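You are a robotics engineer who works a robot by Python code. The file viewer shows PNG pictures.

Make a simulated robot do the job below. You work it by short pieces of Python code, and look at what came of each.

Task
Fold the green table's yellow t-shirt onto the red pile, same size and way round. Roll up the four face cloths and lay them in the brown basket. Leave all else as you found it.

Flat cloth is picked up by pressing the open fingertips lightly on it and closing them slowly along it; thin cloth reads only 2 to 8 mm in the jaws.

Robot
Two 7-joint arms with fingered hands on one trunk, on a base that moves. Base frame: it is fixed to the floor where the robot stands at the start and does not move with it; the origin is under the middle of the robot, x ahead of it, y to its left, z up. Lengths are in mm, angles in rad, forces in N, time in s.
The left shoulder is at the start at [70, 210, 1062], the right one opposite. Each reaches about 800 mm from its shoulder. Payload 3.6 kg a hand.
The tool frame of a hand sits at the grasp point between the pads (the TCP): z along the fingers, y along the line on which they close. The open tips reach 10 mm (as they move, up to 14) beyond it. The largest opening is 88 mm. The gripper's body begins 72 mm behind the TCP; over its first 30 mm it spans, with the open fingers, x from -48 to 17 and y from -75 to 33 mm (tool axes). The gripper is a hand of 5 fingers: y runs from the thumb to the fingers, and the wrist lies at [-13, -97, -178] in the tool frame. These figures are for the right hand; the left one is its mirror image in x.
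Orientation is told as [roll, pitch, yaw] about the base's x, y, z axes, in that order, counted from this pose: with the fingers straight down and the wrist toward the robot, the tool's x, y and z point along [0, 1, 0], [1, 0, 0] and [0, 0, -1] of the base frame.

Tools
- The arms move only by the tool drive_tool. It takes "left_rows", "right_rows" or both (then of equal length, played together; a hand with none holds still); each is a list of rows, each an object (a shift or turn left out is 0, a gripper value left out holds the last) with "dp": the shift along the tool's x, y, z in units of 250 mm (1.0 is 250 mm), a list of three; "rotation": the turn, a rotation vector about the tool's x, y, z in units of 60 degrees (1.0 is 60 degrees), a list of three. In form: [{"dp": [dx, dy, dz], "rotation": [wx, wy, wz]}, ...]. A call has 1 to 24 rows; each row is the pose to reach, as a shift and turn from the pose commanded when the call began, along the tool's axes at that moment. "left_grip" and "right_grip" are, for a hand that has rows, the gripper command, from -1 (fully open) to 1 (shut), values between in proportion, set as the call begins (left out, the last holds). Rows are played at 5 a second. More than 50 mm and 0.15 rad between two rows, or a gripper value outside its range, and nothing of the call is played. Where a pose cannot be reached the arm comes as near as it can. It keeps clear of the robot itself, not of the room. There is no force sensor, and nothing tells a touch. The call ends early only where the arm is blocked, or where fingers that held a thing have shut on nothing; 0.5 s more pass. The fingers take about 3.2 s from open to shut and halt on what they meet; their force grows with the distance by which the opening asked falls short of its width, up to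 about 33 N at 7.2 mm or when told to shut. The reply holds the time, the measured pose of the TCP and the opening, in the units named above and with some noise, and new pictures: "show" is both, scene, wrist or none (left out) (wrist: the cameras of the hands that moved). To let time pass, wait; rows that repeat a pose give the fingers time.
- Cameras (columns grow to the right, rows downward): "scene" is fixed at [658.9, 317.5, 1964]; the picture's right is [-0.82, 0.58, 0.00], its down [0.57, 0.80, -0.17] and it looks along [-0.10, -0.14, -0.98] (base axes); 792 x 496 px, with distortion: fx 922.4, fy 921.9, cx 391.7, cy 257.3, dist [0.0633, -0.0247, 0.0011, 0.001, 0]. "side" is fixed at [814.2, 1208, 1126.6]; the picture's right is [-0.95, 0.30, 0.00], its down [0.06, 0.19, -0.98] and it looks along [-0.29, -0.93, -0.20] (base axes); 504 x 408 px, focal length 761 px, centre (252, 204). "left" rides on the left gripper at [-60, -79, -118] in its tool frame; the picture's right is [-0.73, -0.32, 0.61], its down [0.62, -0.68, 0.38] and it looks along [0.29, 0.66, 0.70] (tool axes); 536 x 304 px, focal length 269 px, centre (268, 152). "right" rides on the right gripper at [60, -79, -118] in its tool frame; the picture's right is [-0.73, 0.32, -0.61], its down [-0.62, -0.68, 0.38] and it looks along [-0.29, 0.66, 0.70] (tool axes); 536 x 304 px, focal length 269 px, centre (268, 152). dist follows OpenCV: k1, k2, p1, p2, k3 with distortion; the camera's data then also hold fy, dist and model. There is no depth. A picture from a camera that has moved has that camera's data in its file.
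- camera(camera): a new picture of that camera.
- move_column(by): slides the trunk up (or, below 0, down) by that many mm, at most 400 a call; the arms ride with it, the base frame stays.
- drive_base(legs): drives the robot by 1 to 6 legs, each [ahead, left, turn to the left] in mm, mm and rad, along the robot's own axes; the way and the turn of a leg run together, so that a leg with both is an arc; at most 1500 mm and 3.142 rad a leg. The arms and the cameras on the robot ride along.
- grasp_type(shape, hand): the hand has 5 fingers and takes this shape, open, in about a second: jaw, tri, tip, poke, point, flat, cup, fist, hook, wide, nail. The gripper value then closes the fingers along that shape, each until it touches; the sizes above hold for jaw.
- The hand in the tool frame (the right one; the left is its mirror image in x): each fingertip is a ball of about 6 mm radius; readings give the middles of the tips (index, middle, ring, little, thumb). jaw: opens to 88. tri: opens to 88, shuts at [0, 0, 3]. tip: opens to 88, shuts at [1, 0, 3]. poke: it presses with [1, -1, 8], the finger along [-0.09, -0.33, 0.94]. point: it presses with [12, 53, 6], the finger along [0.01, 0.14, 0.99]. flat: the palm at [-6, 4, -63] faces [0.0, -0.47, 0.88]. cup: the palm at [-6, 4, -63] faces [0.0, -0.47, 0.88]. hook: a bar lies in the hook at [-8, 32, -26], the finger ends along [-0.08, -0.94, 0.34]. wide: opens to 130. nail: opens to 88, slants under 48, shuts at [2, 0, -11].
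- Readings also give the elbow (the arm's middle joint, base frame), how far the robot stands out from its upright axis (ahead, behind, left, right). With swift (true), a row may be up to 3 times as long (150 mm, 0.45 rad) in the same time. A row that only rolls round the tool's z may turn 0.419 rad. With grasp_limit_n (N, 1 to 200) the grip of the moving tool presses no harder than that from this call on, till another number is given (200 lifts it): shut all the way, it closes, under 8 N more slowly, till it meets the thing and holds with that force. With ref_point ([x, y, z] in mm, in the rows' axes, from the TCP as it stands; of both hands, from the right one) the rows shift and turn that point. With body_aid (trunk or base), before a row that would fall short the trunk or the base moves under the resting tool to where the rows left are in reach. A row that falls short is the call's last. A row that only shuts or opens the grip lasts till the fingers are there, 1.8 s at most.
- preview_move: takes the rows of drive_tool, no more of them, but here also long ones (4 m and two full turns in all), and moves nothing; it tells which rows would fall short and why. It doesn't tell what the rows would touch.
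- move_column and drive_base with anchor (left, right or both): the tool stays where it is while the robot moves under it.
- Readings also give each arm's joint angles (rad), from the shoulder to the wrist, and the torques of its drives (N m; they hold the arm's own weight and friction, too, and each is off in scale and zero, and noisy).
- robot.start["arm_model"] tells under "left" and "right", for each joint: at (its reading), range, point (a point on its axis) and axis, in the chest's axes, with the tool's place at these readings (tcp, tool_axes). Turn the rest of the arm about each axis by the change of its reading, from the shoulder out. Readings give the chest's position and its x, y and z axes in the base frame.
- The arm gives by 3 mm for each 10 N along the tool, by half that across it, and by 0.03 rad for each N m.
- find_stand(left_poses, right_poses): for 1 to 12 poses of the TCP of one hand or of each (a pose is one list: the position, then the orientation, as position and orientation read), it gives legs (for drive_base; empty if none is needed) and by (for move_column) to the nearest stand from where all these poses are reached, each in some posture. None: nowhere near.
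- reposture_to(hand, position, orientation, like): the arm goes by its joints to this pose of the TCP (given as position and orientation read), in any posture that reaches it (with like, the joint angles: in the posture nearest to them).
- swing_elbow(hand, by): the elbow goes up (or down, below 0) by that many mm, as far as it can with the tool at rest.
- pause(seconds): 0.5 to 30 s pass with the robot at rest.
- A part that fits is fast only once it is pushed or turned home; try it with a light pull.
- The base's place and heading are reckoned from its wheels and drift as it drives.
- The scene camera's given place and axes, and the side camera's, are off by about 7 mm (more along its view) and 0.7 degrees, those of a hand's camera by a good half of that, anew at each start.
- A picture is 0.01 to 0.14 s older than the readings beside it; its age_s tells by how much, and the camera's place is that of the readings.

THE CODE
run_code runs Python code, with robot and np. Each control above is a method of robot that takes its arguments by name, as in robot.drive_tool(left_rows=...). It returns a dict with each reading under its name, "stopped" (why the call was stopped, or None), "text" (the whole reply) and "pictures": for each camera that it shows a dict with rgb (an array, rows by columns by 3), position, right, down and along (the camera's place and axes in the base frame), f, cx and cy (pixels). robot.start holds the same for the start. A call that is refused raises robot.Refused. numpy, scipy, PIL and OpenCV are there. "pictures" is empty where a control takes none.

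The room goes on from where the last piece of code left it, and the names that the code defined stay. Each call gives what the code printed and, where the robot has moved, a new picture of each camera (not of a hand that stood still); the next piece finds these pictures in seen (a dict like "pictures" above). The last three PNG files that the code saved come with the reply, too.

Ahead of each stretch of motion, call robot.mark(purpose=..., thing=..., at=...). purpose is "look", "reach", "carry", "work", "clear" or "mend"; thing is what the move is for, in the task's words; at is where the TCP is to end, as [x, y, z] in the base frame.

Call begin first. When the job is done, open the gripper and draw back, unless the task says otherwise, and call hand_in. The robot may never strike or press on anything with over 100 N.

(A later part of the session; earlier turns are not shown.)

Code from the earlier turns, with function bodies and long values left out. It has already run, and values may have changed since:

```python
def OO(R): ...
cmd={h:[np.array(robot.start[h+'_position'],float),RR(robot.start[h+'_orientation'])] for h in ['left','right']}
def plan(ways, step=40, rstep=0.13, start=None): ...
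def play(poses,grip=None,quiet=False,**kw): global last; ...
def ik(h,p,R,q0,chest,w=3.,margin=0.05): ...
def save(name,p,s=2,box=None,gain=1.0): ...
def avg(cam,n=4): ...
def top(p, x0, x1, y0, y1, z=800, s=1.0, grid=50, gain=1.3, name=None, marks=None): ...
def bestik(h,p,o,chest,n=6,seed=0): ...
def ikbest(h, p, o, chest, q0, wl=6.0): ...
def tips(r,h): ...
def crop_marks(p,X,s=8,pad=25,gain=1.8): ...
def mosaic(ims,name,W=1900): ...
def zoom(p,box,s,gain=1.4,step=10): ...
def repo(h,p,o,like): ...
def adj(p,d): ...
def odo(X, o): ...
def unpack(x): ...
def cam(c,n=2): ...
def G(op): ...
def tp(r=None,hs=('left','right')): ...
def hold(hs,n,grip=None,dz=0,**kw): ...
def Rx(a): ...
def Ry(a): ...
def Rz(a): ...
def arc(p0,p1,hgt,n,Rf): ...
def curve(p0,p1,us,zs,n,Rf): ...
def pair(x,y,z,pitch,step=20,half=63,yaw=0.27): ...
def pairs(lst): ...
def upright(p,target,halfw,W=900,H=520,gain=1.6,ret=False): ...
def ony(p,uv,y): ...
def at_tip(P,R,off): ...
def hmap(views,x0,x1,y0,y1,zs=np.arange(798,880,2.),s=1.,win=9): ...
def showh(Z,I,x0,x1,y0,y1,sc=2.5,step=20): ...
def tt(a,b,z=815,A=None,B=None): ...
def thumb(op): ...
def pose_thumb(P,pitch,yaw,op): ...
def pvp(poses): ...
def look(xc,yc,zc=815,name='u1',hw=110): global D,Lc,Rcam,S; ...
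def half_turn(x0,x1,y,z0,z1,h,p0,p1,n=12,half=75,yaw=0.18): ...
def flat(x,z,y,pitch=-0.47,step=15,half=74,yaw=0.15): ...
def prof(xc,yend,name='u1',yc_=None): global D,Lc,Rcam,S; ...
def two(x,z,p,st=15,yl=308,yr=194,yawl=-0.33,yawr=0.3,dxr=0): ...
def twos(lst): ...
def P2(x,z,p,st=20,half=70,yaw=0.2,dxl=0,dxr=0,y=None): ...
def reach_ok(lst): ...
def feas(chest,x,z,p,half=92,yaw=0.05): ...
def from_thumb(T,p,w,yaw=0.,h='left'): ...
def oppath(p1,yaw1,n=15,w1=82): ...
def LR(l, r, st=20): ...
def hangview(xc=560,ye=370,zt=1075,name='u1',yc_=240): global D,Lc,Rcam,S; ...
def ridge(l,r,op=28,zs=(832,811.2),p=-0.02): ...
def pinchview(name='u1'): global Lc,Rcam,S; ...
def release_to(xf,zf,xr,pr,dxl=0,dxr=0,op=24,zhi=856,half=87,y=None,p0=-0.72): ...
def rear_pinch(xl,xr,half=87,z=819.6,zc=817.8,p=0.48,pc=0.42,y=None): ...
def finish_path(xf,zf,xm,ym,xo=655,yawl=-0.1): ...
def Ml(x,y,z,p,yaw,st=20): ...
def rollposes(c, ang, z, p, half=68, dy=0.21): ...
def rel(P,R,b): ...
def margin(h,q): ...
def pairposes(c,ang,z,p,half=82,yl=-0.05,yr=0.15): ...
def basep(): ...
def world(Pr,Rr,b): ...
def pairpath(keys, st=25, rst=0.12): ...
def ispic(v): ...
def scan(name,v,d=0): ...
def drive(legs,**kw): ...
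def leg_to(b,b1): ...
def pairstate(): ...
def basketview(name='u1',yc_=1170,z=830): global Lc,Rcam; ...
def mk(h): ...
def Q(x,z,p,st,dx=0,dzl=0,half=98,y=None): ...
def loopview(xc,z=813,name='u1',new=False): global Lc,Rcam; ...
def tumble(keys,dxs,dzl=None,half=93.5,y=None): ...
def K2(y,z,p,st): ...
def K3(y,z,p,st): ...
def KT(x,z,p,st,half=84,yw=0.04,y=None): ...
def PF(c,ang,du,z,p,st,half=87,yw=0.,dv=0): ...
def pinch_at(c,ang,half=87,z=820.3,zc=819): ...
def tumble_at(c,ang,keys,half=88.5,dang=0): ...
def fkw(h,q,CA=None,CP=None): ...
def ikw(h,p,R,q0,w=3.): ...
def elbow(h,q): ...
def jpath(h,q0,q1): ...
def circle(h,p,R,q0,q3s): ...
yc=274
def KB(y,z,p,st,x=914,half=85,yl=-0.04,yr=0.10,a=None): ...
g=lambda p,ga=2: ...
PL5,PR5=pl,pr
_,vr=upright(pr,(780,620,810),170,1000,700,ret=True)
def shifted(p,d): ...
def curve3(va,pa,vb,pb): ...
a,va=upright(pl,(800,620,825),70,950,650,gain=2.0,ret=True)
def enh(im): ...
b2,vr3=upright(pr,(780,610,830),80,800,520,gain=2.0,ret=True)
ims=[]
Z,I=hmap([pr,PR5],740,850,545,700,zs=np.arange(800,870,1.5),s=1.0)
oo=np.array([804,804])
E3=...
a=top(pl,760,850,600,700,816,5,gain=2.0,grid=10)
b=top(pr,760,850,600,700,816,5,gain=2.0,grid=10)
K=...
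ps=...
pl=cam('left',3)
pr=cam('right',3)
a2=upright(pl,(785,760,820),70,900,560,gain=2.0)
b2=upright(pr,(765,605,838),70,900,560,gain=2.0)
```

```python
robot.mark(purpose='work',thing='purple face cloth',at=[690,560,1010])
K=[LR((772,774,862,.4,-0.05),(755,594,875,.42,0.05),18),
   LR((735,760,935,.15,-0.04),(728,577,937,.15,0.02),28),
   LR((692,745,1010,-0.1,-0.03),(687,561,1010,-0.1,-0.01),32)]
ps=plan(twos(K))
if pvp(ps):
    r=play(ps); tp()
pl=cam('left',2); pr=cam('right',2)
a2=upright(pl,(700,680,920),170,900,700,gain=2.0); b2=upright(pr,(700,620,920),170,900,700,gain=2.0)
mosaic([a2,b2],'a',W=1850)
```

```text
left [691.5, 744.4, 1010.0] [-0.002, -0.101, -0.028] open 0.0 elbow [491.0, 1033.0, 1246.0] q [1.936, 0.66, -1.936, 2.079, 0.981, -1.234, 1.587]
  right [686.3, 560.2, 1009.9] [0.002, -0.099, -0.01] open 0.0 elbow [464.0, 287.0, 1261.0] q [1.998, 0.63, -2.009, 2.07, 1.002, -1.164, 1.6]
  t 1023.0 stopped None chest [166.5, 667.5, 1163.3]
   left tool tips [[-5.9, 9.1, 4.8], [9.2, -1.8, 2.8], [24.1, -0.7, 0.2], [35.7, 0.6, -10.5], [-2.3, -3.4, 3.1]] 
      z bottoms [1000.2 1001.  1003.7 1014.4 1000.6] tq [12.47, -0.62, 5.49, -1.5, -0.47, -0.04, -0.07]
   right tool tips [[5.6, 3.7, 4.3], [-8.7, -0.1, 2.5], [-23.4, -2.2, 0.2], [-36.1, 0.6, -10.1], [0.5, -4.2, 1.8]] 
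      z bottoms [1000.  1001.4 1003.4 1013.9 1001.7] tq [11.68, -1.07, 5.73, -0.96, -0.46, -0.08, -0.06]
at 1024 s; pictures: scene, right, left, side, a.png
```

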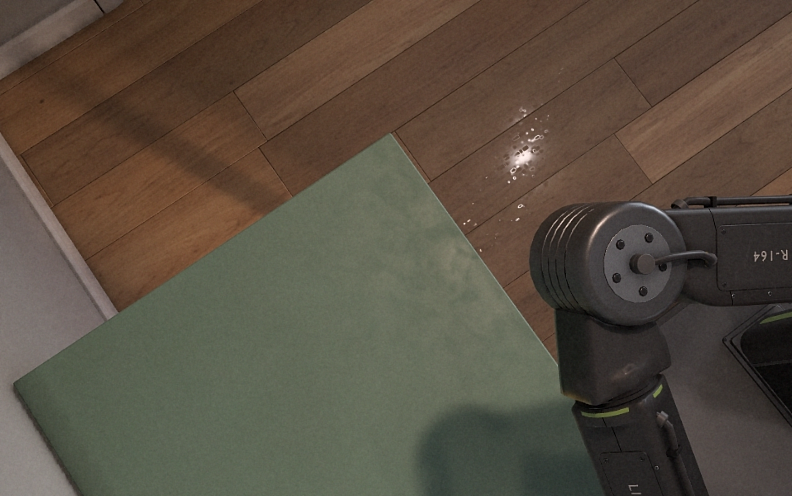

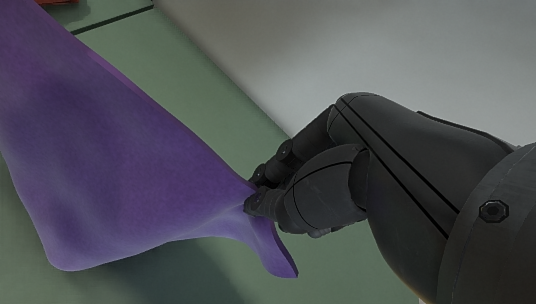

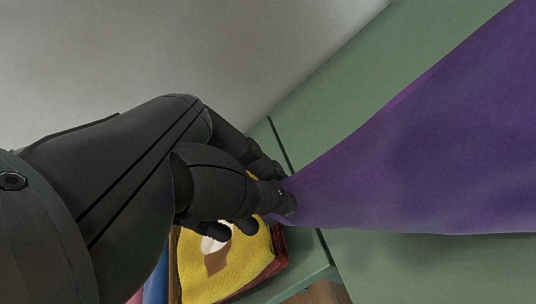

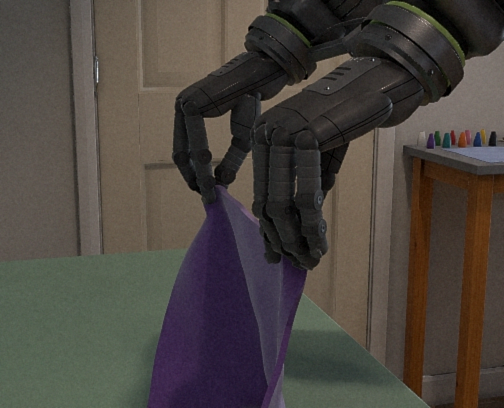

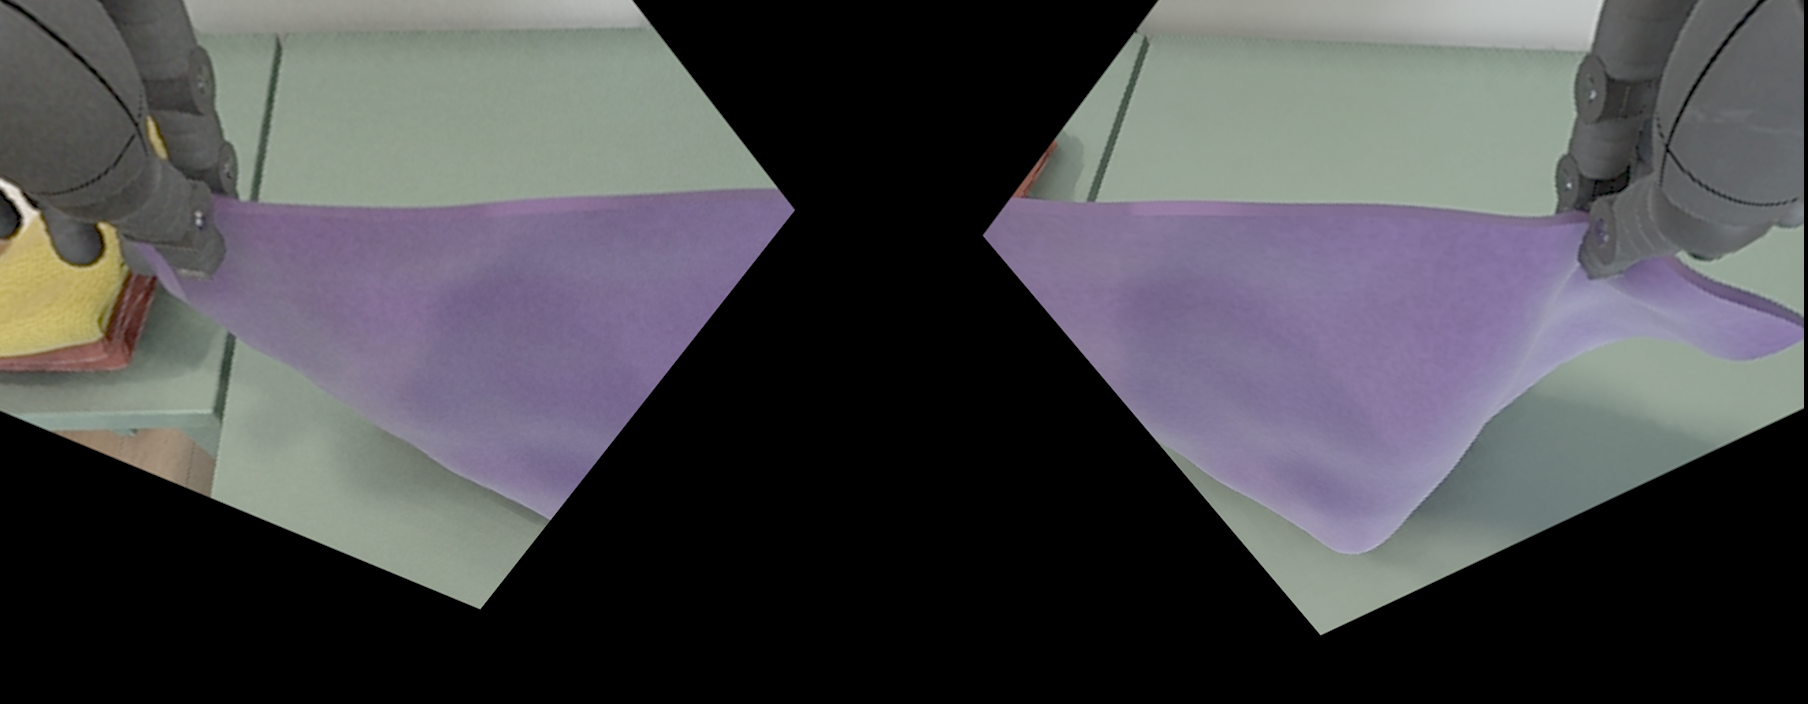

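```python
robot.mark(purpose='carry',thing='purple face cloth',at=[690,200,1095])
K=[LR((725,742,1060,-0.2,-0.03),(720,560,1060,-0.2,-0.02),28),
   LR((765,741,1095,-0.28,-0.03),(759,559,1095,-0.28,-0.03),28)]
ps=plan(twos(K))
if pvp(ps):
    r=play(ps); tp()
    b=basep();drive([leg_to(b,(90,292,-0.034))])
    print(cmd['left'][0],cmd['right'][0]); tp()
hangview(xc=690,ye=370,zt=1095,name='a',yc_=274)
```

```text
left [763.9, 740.3, 1095.8] [0.007, -0.278, -0.033] open 0.0 elbow [491.0, 1018.0, 1272.0] q [2.014, 0.604, -1.873, 1.861, 0.979, -1.182, 1.438]
  right [757.9, 558.0, 1094.7] [0.009, -0.283, -0.03] open 0.0 elbow [463.0, 300.0, 1285.0] q [2.066, 0.586, -1.948, 1.862, 0.993, -1.121, 1.484]
  t 1025.2 stopped None chest [166.2, 667.4, 1164.9]
   left tool tips [[-5.9, 10.3, 4.6], [9.7, -1.2, 2.4], [24.1, -0.7, 0.2], [35.7, 0.6, -10.5], [-1.6, -1.4, 3.4]] 
      z bottoms [1088.2 1087.2 1089.6 1100.3 1086.1] tq [13.86, 0.17, 5.61, -1.96, -0.64, 0.06, 0.01]
   right tool tips [[5.6, 3.7, 4.3], [-9.7, 0.0, 3.1], [-23.4, -2.2, 0.2], [-36.1, 0.6, -10.1], [0.5, -4.2, 1.8]] 
      z bottoms [1085.7 1085.6 1087.7 1098.3 1085.8] tq [12.07, 0.06, 5.39, -1.45, -0.64, -0.02, 0.05]
base [89.5, 291.7, -0.042] stopped None t 1028.6
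[ 692.1  358.9 1095.2] [ 685.4  177.  1095. ]
   left tool tips [[-5.9, 10.3, 4.6], [9.7, -1.2, 2.4], [24.1, -0.7, 0.2], [35.7, 0.6, -10.5], [-1.6, -1.4, 3.4]] 
      z bottoms [1087.6 1086.6 1089.  1099.8 1085.5] tq [13.2, -0.81, 5.37, -2.3, -0.65, 0.16, 0.0]
   right tool tips [[5.6, 3.7, 4.3], [-9.7, 0.0, 3.1], [-23.4, -2.2, 0.2], [-36.1, 0.6, -10.1], [0.5, -4.2, 1.8]] 
      z bottoms [1086.  1086.  1088.  1098.6 1086.1] tq [12.18, -1.41, 5.74, -1.9, -0.62, 0.07, 0.02]
at 1030 s; pictures: scene, right, left, side, a.png
```

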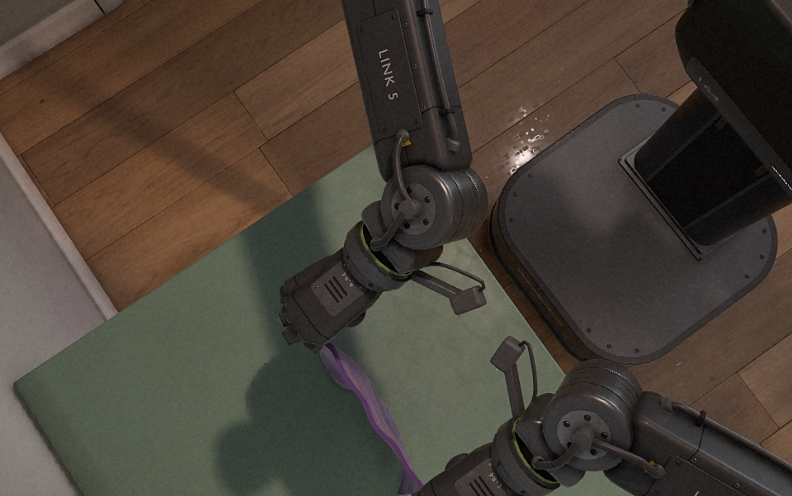

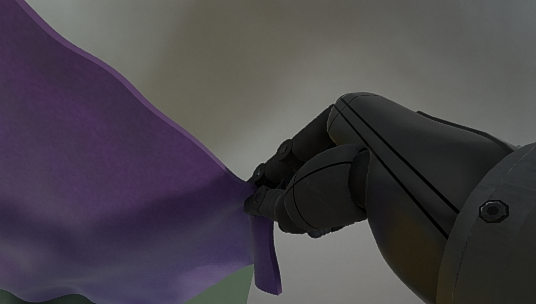

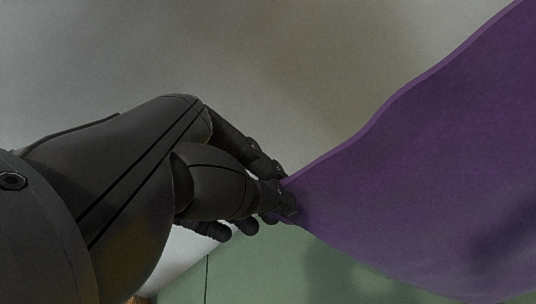

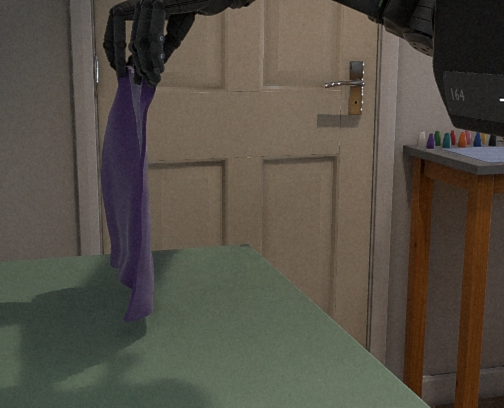

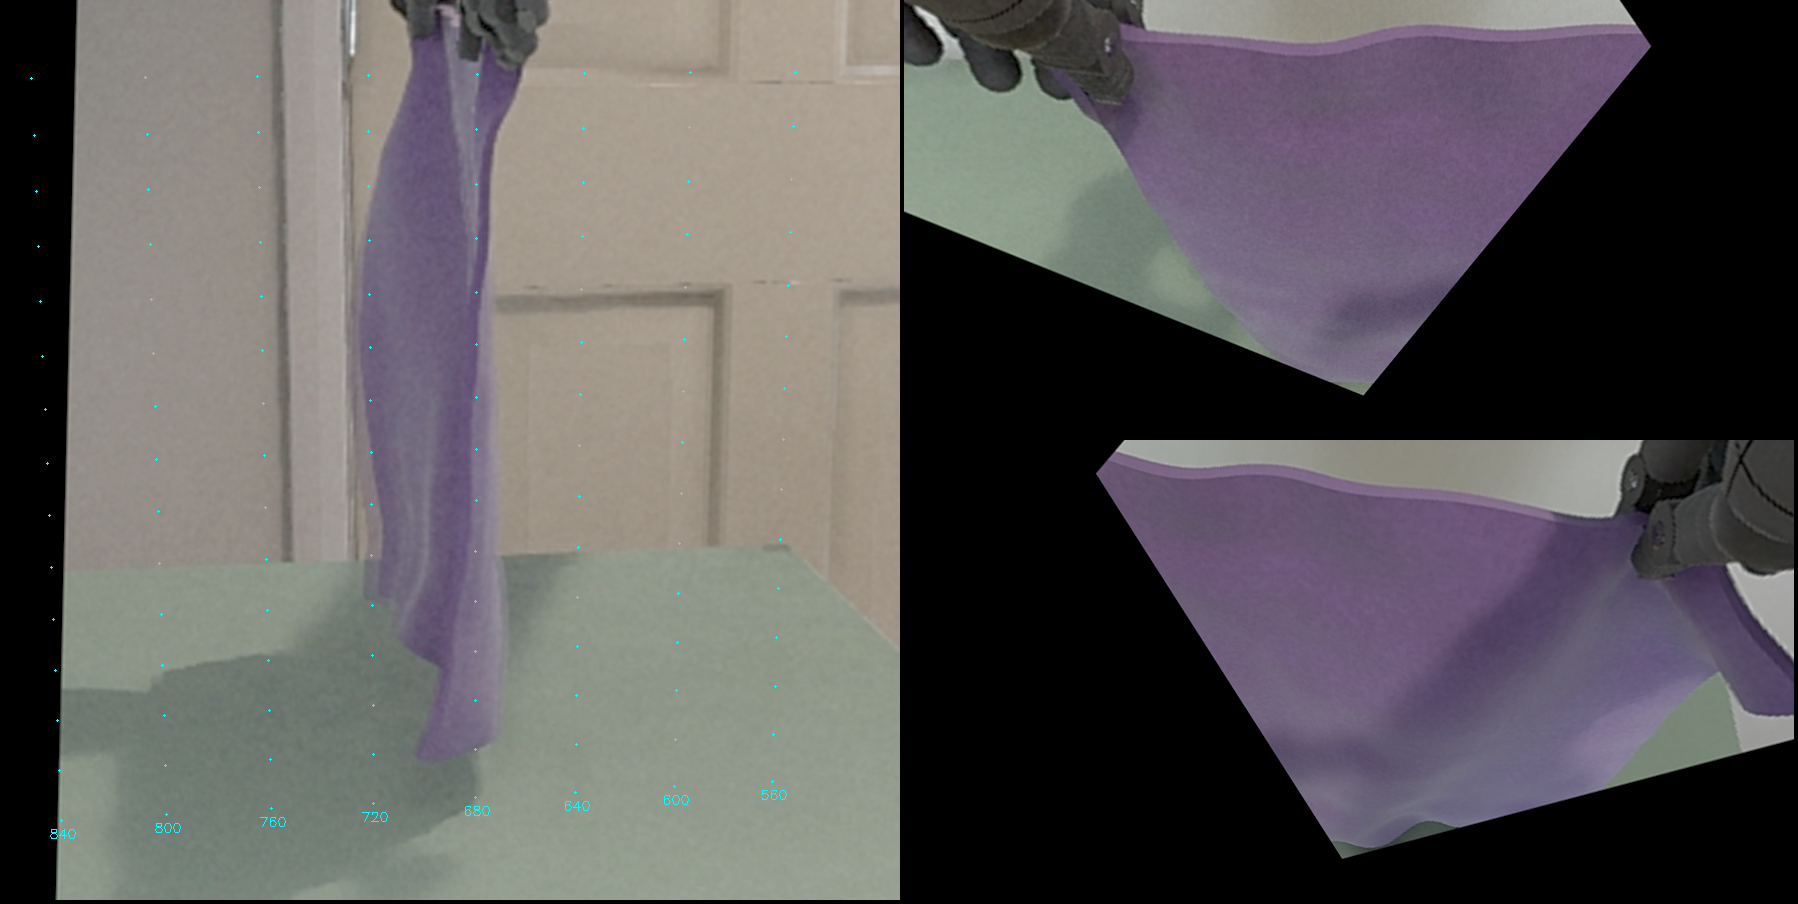

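```python
robot.mark(purpose='work',thing='purple face cloth',at=[590,203,824])
def QQ(x,z,p,st,y=294,half=90.5): return LR((x,y+half,z,p,-0.02),(x,y-half,z,p,-0.02),st)
K=[QQ(815,1094,-.32,28,y=292),QQ(836,1088,-.34,14),QQ(834,1073,-.34,8),QQ(824,1062,-.34,10),QQ(800,1044,-.35,18),QQ(772,1020,-.36,22),QQ(650,885,-.38,30),QQ(610,846,-.38,20),QQ(588,823,-.38,14)]
ps=plan(twos(K))
if pvp(ps):
    r=play(ps); tp()
S=cam('scene');D=cam('side',3);Lc=cam('left',2);Rcam=cam('right',2)
mosaic([top(S,520,920,100,500,803,2,gain=1.7),top(Lc,520,920,100,500,803,1.5,gain=1.8),top(Rcam,520,920,100,500,803,1.5,gain=1.8)],'a',W=2050)
```

```text
left [588.8, 384.4, 822.5] [0.009, -0.379, -0.023] open 0.0 elbow [427.0, 651.0, 1101.0] q [1.384, 0.646, -2.136, 2.091, 0.002, -1.386, 2.016]
  right [588.6, 203.7, 822.9] [0.011, -0.377, -0.024] open 0.0 elbow [426.0, -53.0, 1112.1] q [1.445, 0.471, -2.182, 2.018, 0.086, -1.384, 2.094]
  t 1037.9 stopped None chest [93.4, 289.2, 1164.3]
   left tool tips [[-5.9, 10.3, 4.6], [9.7, -1.2, 2.4], [24.1, -0.7, 0.2], [35.7, 0.6, -10.5], [-1.6, -1.4, 3.4]] 
      z bottoms [816.  813.9 816.3 826.8 812.8] tq [11.1, 0.53, 4.28, 0.65, -0.56, -0.17, -0.02]
   right tool tips [[5.6, 3.7, 4.3], [-9.7, 0.0, 3.1], [-23.4, -2.2, 0.2], [-36.1, 0.6, -10.1], [0.5, -3.4, 1.5]] 
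      z bottoms [814.3 813.9 815.7 826.1 814.3] tq [11.31, -0.26, 4.89, 1.07, -0.75, -0.21, -0.01]
at 1038 s; pictures: scene, right, left, side
```

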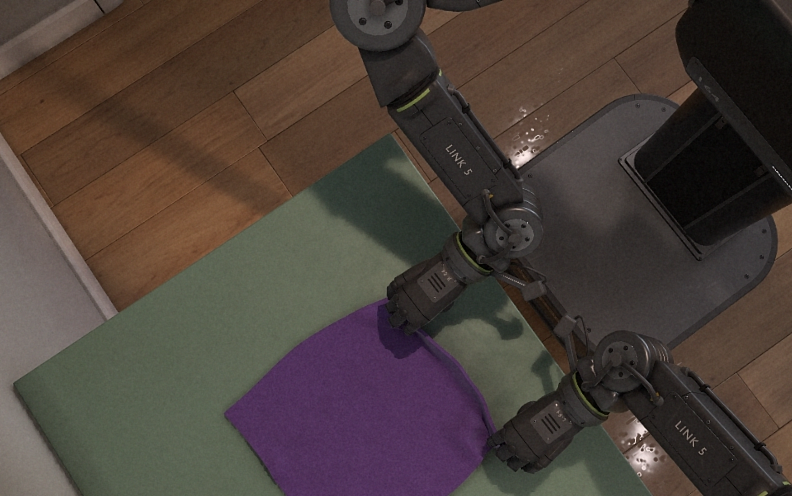

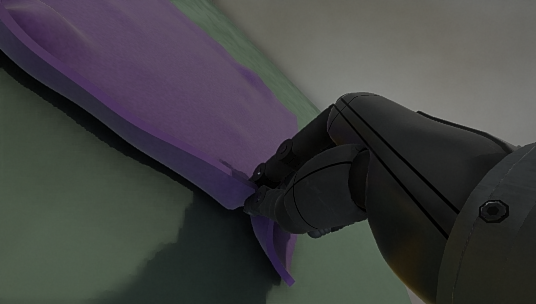

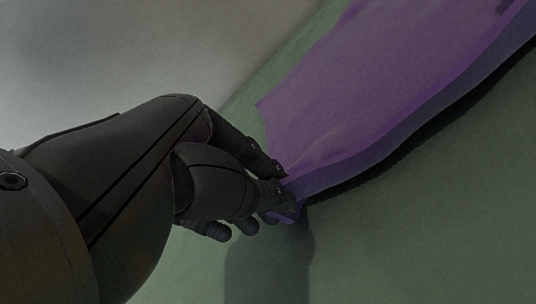

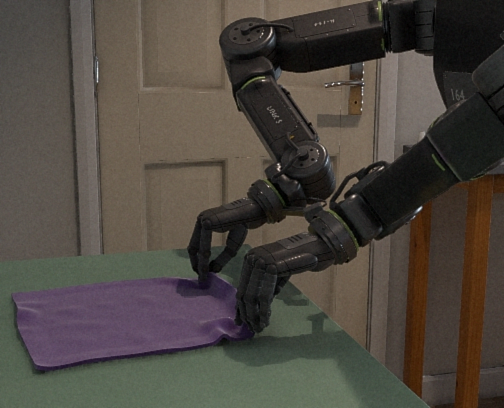

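```python
robot.mark(purpose='clear',thing='purple face cloth',at=[600,190,868])
ps=plan(twos([QQ(572,822,-.36,8)]))
ps2=plan(twos([QQ(571,823,-.34,0.6),QQ(570,836,-.28,7),QQ(590,868,-.1,16,y=280,half=93)]),start={h:ps[h][-1] for h in ps})
if pvp({h:ps[h]+ps2[h] for h in ps}):
    play(ps,quiet=True); r=play(ps2,{'left':G(28),'right':G(28)})
S=cam('scene');D=cam('side',3);Lc=cam('left',2);Rcam=cam('right',2)
mosaic([top(S,520,920,120,500,803,1.6,gain=1.7),top(Lc,520,920,100,480,805,1.6,gain=1.8,marks=mk('left')),top(Rcam,520,920,100,480,805,1.6,gain=1.8,marks=mk('right'))],'a',W=1900)
```

```text
left [590.7, 373.4, 867.4] [0.002, -0.103, -0.021] open 28.5 elbow [433.0, 654.0, 1150.0] q [1.564, 0.665, -2.014, 2.101, 0.529, -1.253, 1.791]
  right [590.9, 186.8, 867.7] [0.003, -0.098, -0.019] open 29.2 elbow [419.0, -77.0, 1174.0] q [1.663, 0.56, -2.117, 2.049, 0.576, -1.171, 1.855]
  t 1041.7 stopped None chest [93.7, 289.0, 1164.1]
at 1042 s; pictures: scene, right, left, side, a.png
```

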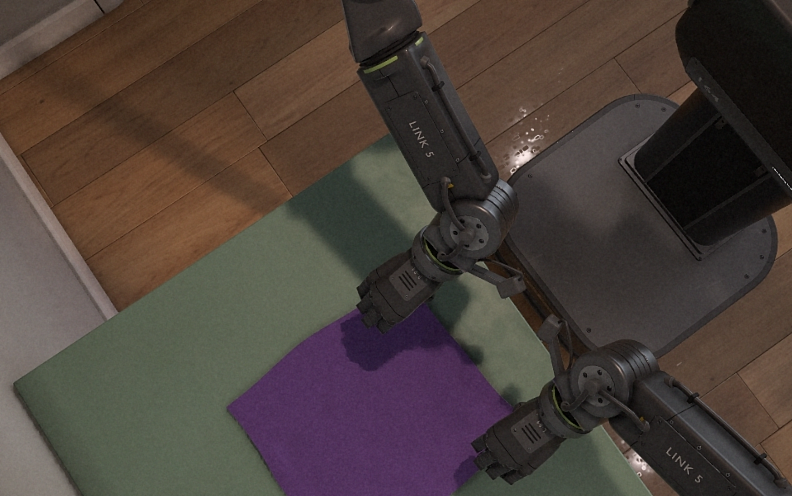

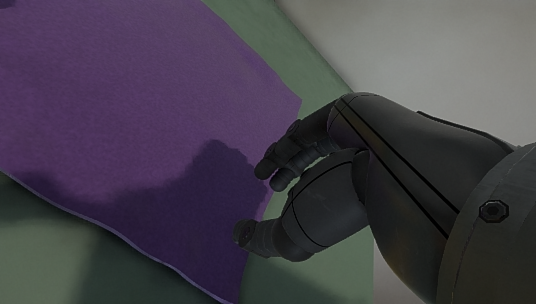

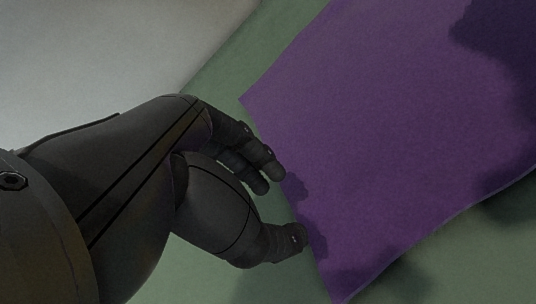

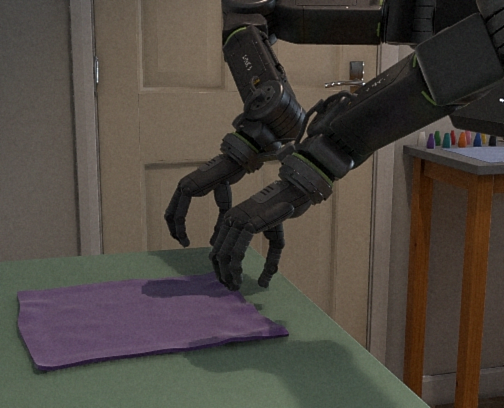

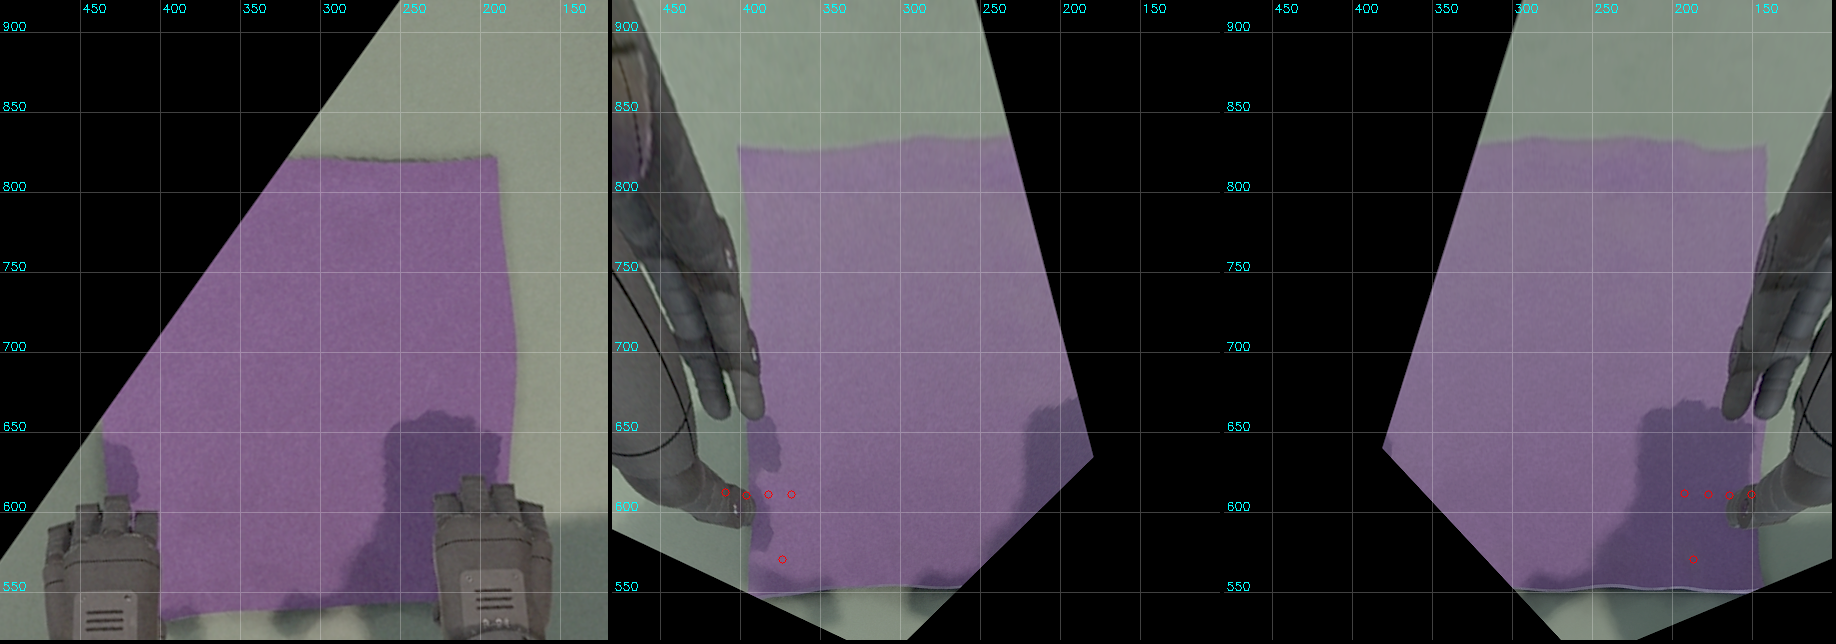

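```python
robot.mark(purpose='reach',thing='purple face cloth',at=[590,181,811])
r=ridge((588,358,0.0),(590,181,0.0),op=28,zs=(832,811.3),p=-0.06)
pinchview('a')
```

```text
left [588.7, 357.5, 813.3] [-0.007, -0.065, -0.005] open 0.0 elbow [442.0, 630.0, 1118.0] q [1.445, 0.572, -2.039, 1.965, 0.469, -1.21, 1.847]
  right [590.4, 181.9, 813.5] [0.005, -0.063, 0.002] open 0.0 elbow [420.0, -72.0, 1140.0] q [1.538, 0.543, -2.145, 1.939, 0.485, -1.087, 1.855]
  t 1045.7 stopped None chest [91.7, 288.9, 1165.4]
   left tool tips [[-6.3, 1.1, 2.8], [9.9, 1.6, 3.4], [23.5, -1.1, 0.6], [37.0, -0.3, -10.4], [-0.5, -11.3, 1.7]] 
      z bottoms [804.6 803.9 806.5 817.4 804.9] tq [10.12, 1.64, 2.52, -0.56, 0.03, -0.28, -0.09]
   right tool tips [[4.8, -1.0, 1.7], [-9.6, 3.2, 4.4], [-23.3, -0.9, 0.1], [-36.3, 0.0, -10.4], [-0.1, -7.6, 2.3]] 
      z bottoms [805.8 803.3 807.2 817.7 804.7] tq [9.25, 0.54, 2.59, 0.81, 0.19, -0.19, -0.09]
at 1046 s; pictures: scene, right, left, side, a.png
```

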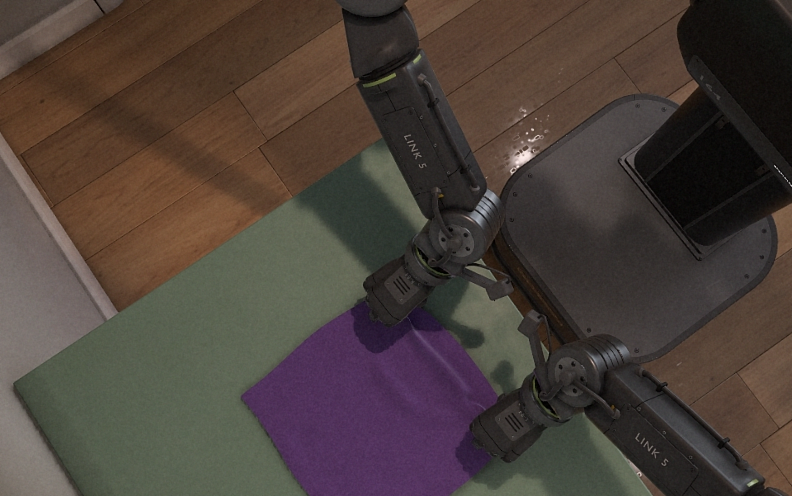

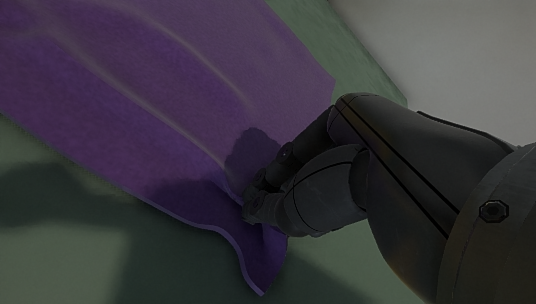

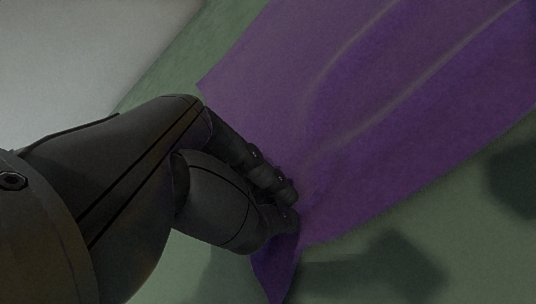

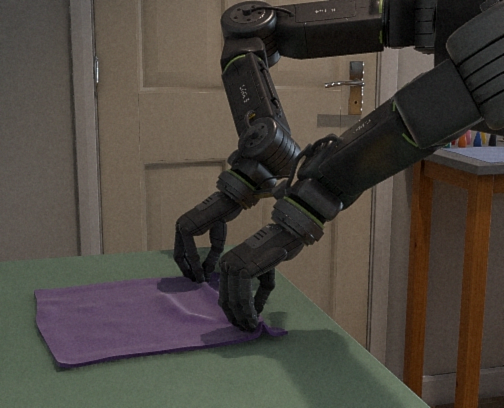

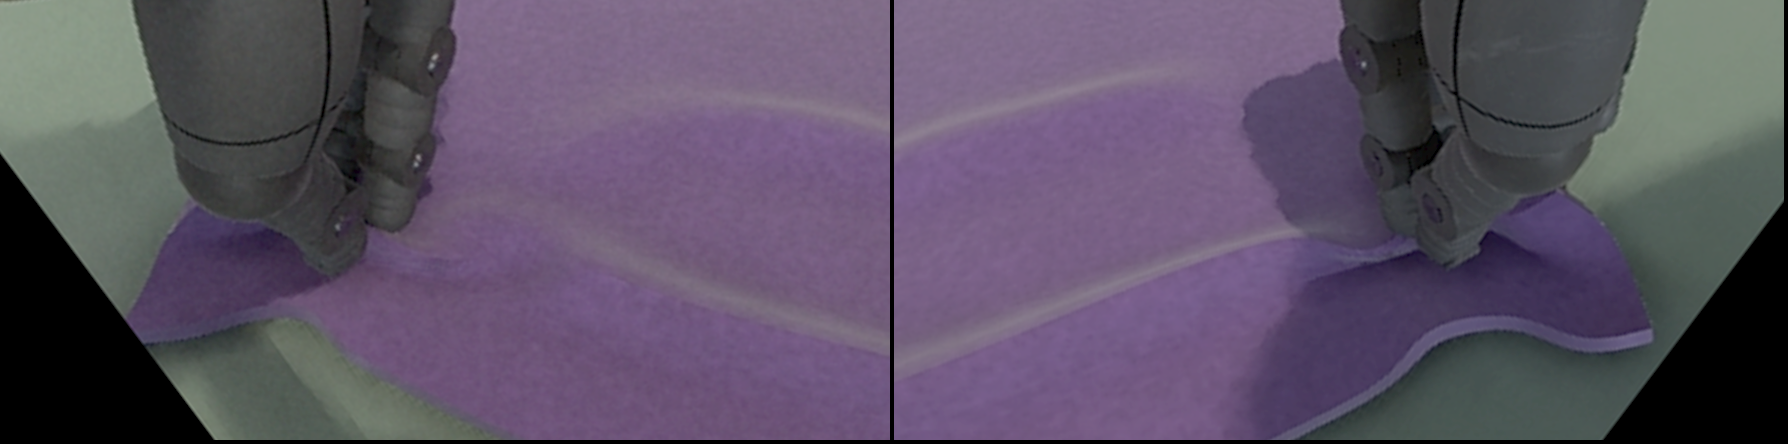

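```python
robot.mark(purpose='work',thing='purple face cloth',at=[560,184,1056])
K=[Q(590,830,-.08,10,half=88.7,y=270),Q(592,900,-.14,25,half=89.5,y=271)]
ps=plan(twos(K))
if pvp(ps):
    r=play(ps,quiet=True); tp()
pinchview('a')
```

```text
left tool tips [[-6.3, 1.1, 2.8], [8.7, 3.1, 3.6], [23.3, -1.8, -0.7], [37.0, -0.3, -10.4], [-0.5, -10.3, 2.2]] 
      z bottoms [891.9 891.4 895.  904.8 890.9] tq [13.04, -0.05, 5.22, -0.09, -0.5, -0.15, -0.04]
   right tool tips [[4.9, -2.9, 2.0], [-9.5, 4.0, 3.1], [-23.3, -0.9, 0.1], [-36.3, 0.0, -10.4], [-1.5, -1.0, 0.2]] 
      z bottoms [891.3 891.1 893.4 903.9 893.4] tq [11.27, -0.2, 5.0, 0.12, -0.51, -0.16, -0.06]
at 1048 s; pictures: scene, right, left, side, a.png
```

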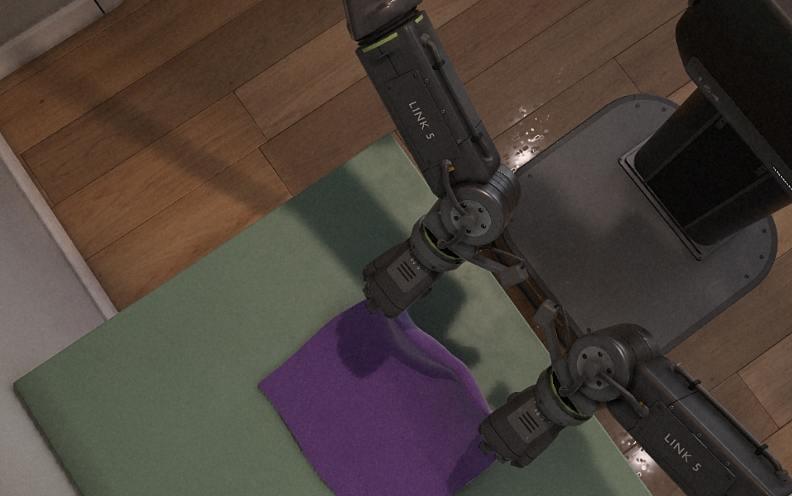

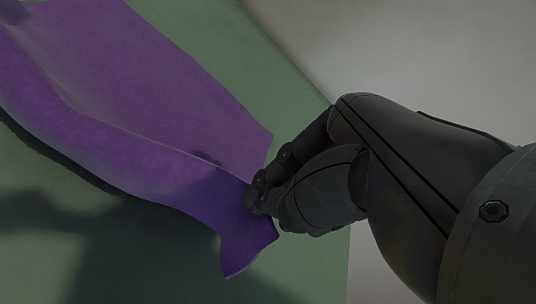

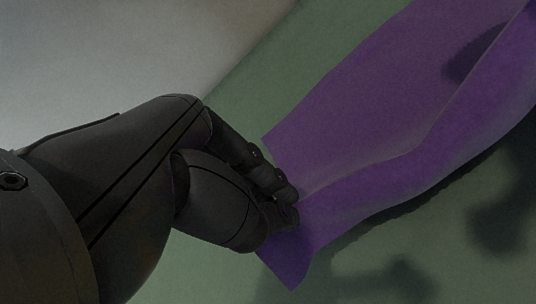

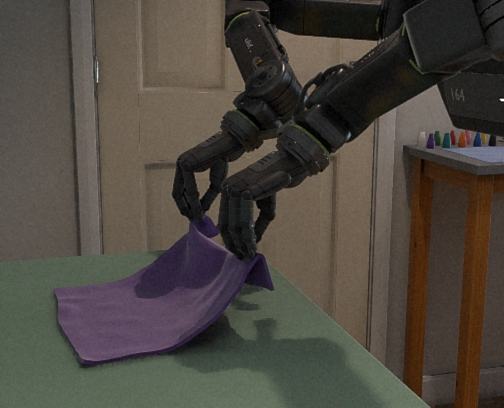

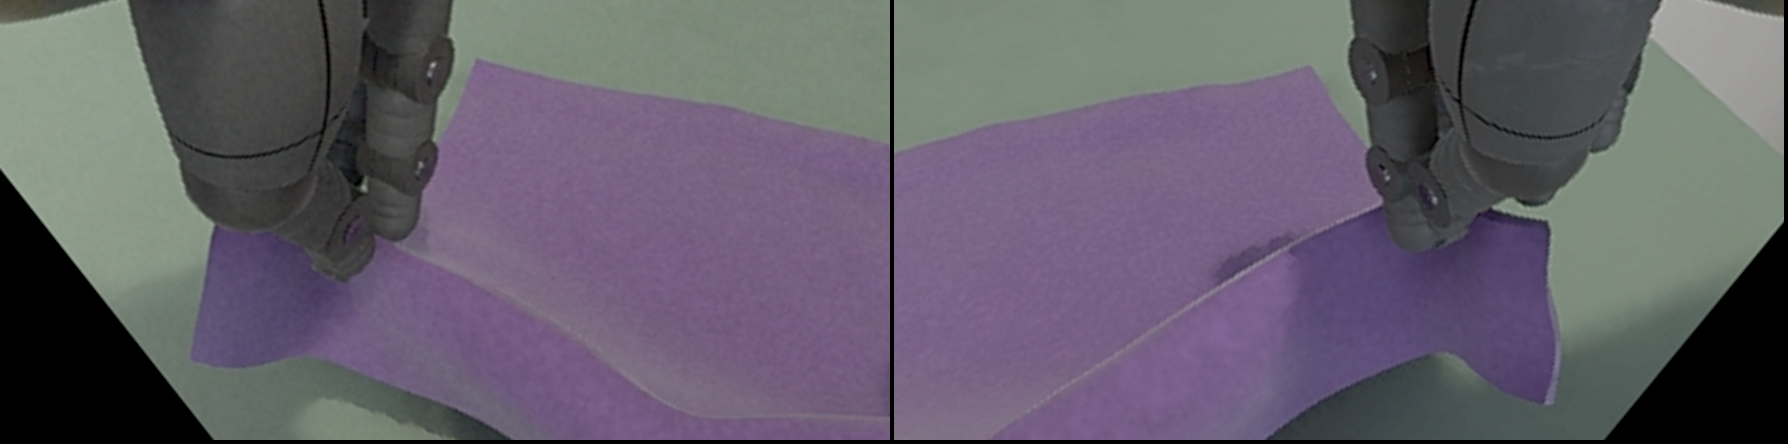

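```python
K=[Q(585,985,-.22,28,half=90.5,y=273),Q(560,1068,-.28,25,half=91,y=274)]
ps=plan(twos(K))
if pvp(ps):
    r=play(ps,quiet=True); tp()
hangview(xc=560,ye=400,zt=1068,name='a',yc_=274)
```

```text
left tool tips [[-5.8, 2.3, 3.4], [8.5, 2.0, 3.5], [23.3, -1.8, -0.7], [37.0, -0.3, -10.4], [0.5, -9.2, 2.3]] 
      z bottoms [1059.3 1059.1 1062.1 1071.9 1057.2] tq [9.92, -0.58, 3.8, -2.66, -0.56, -0.23, -0.03]
   right tool tips [[4.9, -2.9, 2.0], [-9.5, 4.0, 3.1], [-23.3, -0.9, 0.1], [-36.3, 0.0, -10.4], [-1.5, -1.0, 0.2]] 
      z bottoms [1058.9 1059.7 1061.2 1071.5 1061.1] tq [9.47, -1.77, 4.89, -1.61, -0.64, -0.2, 0.06]
at 1053 s; pictures: scene, right, left, side, a.png
```

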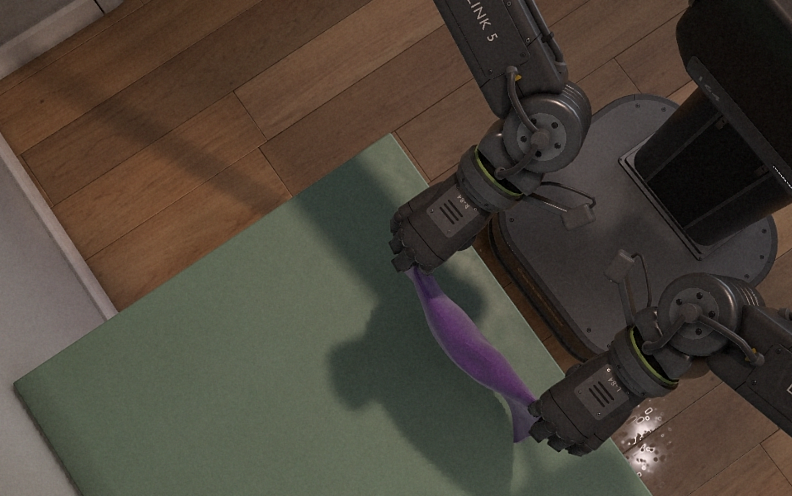

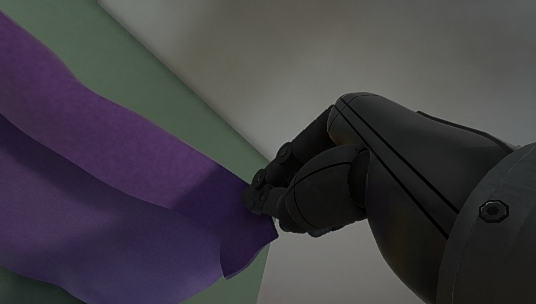

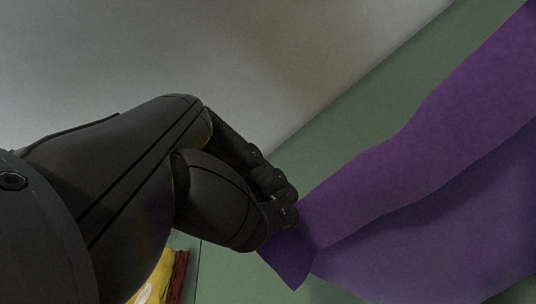

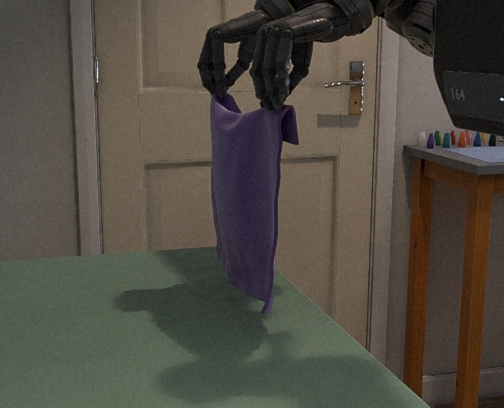

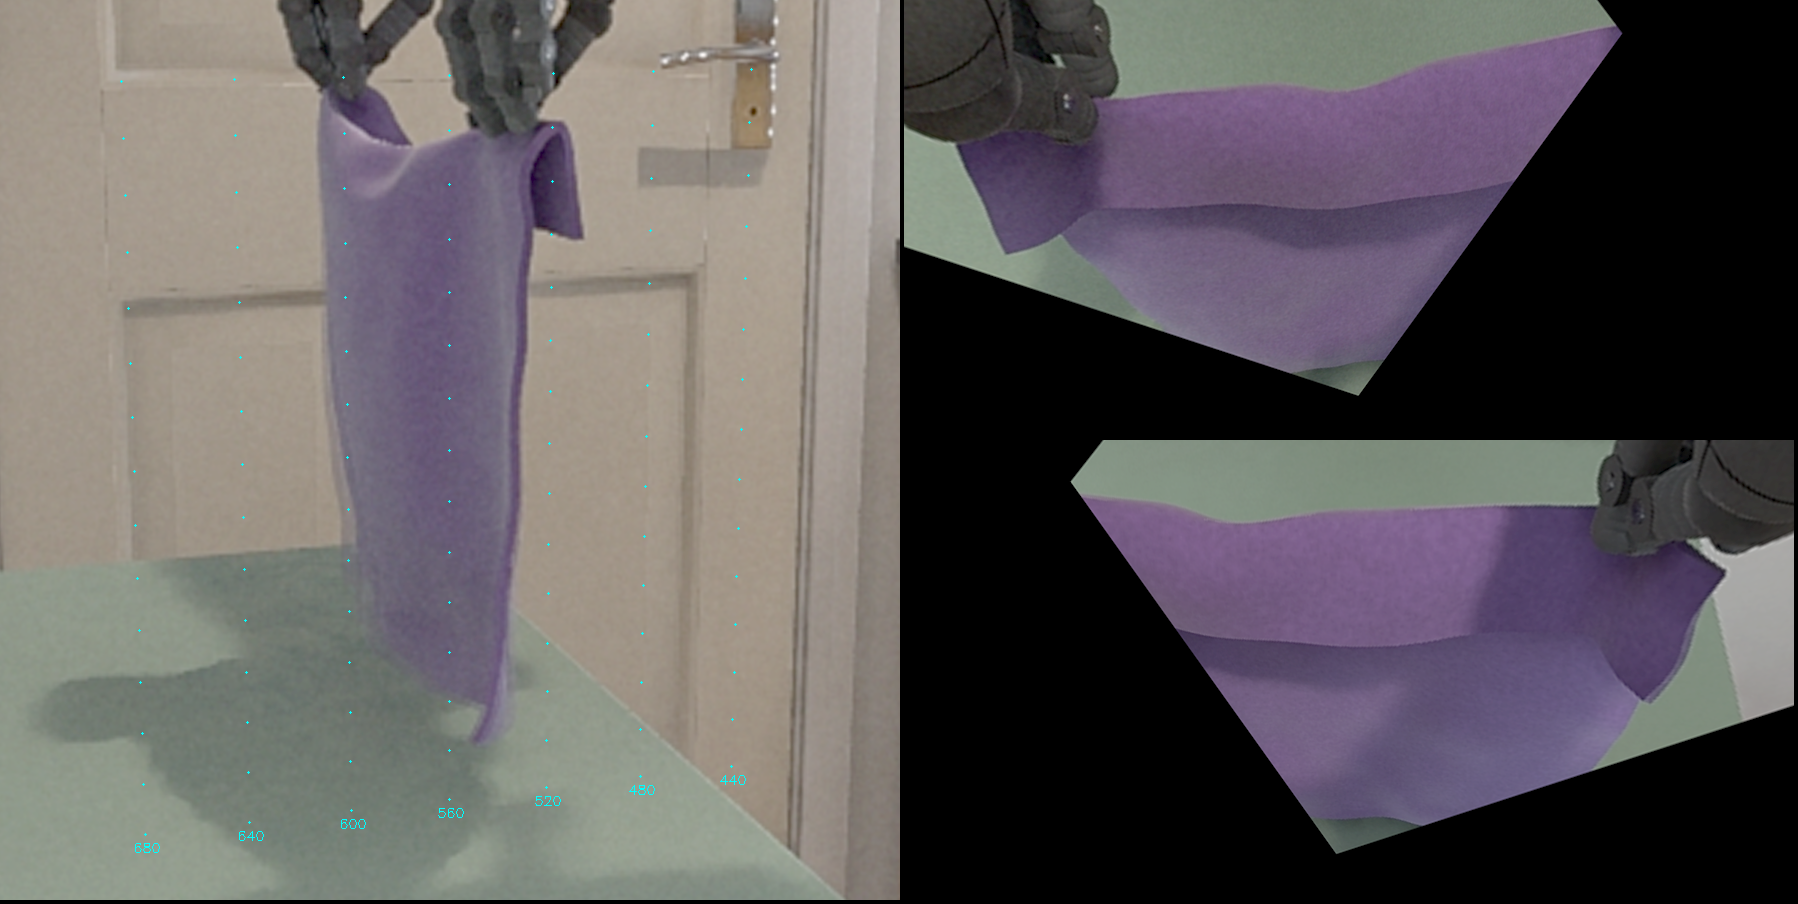

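```python
robot.mark(purpose='work',thing='purple face cloth',at=[786,182,821])
H=92.5
K=[Q(558,1053,-.27,10,half=91.5),Q(564,1041,-.26,8,half=H),Q(588,1023,-.24,16,half=H),Q(616,999,-.2,20,half=H),Q(729,871,-.08,28,half=H),Q(770,835,.05,20,half=H),Q(787,822,.1,12,half=H)]
ps=plan(twos(K))
if pvp(ps):
    r=play(ps); tp()
prof(760,yc+158,'a',yc_=yc+25)
```

```text
left [788.3, 365.8, 822.3] [-0.004, 0.099, -0.003] open 0.0 elbow [473.0, 517.0, 1124.0] q [1.477, 0.192, -2.044, 0.829, 1.375, -0.747, 0.923]
  right [787.7, 181.8, 821.6] [0.005, 0.103, 0.004] open 0.0 elbow [455.0, 57.0, 1114.0] q [1.442, 0.108, -2.011, 0.695, 1.459, -0.733, 0.749]
  t 1058.1 stopped None chest [95.1, 289.1, 1165.7]
   left tool tips [[-5.6, 1.3, 3.4], [8.5, 2.0, 3.5], [23.3, -1.8, -0.7], [37.0, -0.3, -10.4], [0.6, -11.2, 1.9]] 
      z bottoms [812.8 812.6 817.1 826.5 815.5] tq [17.26, -0.08, 3.08, -1.8, -0.26, 0.34, -0.01]
   right tool tips [[4.9, -2.9, 2.0], [-9.5, 4.0, 3.1], [-23.3, -0.9, 0.1], [-36.3, 0.0, -10.4], [-1.5, -1.0, 0.2]] 
      z bottoms [813.9 812.1 815.5 825.8 815.5] tq [15.44, -0.27, 2.93, -1.11, -0.3, 0.46, 0.03]
at 1058 s; pictures: scene, right, left, side, a.png
```

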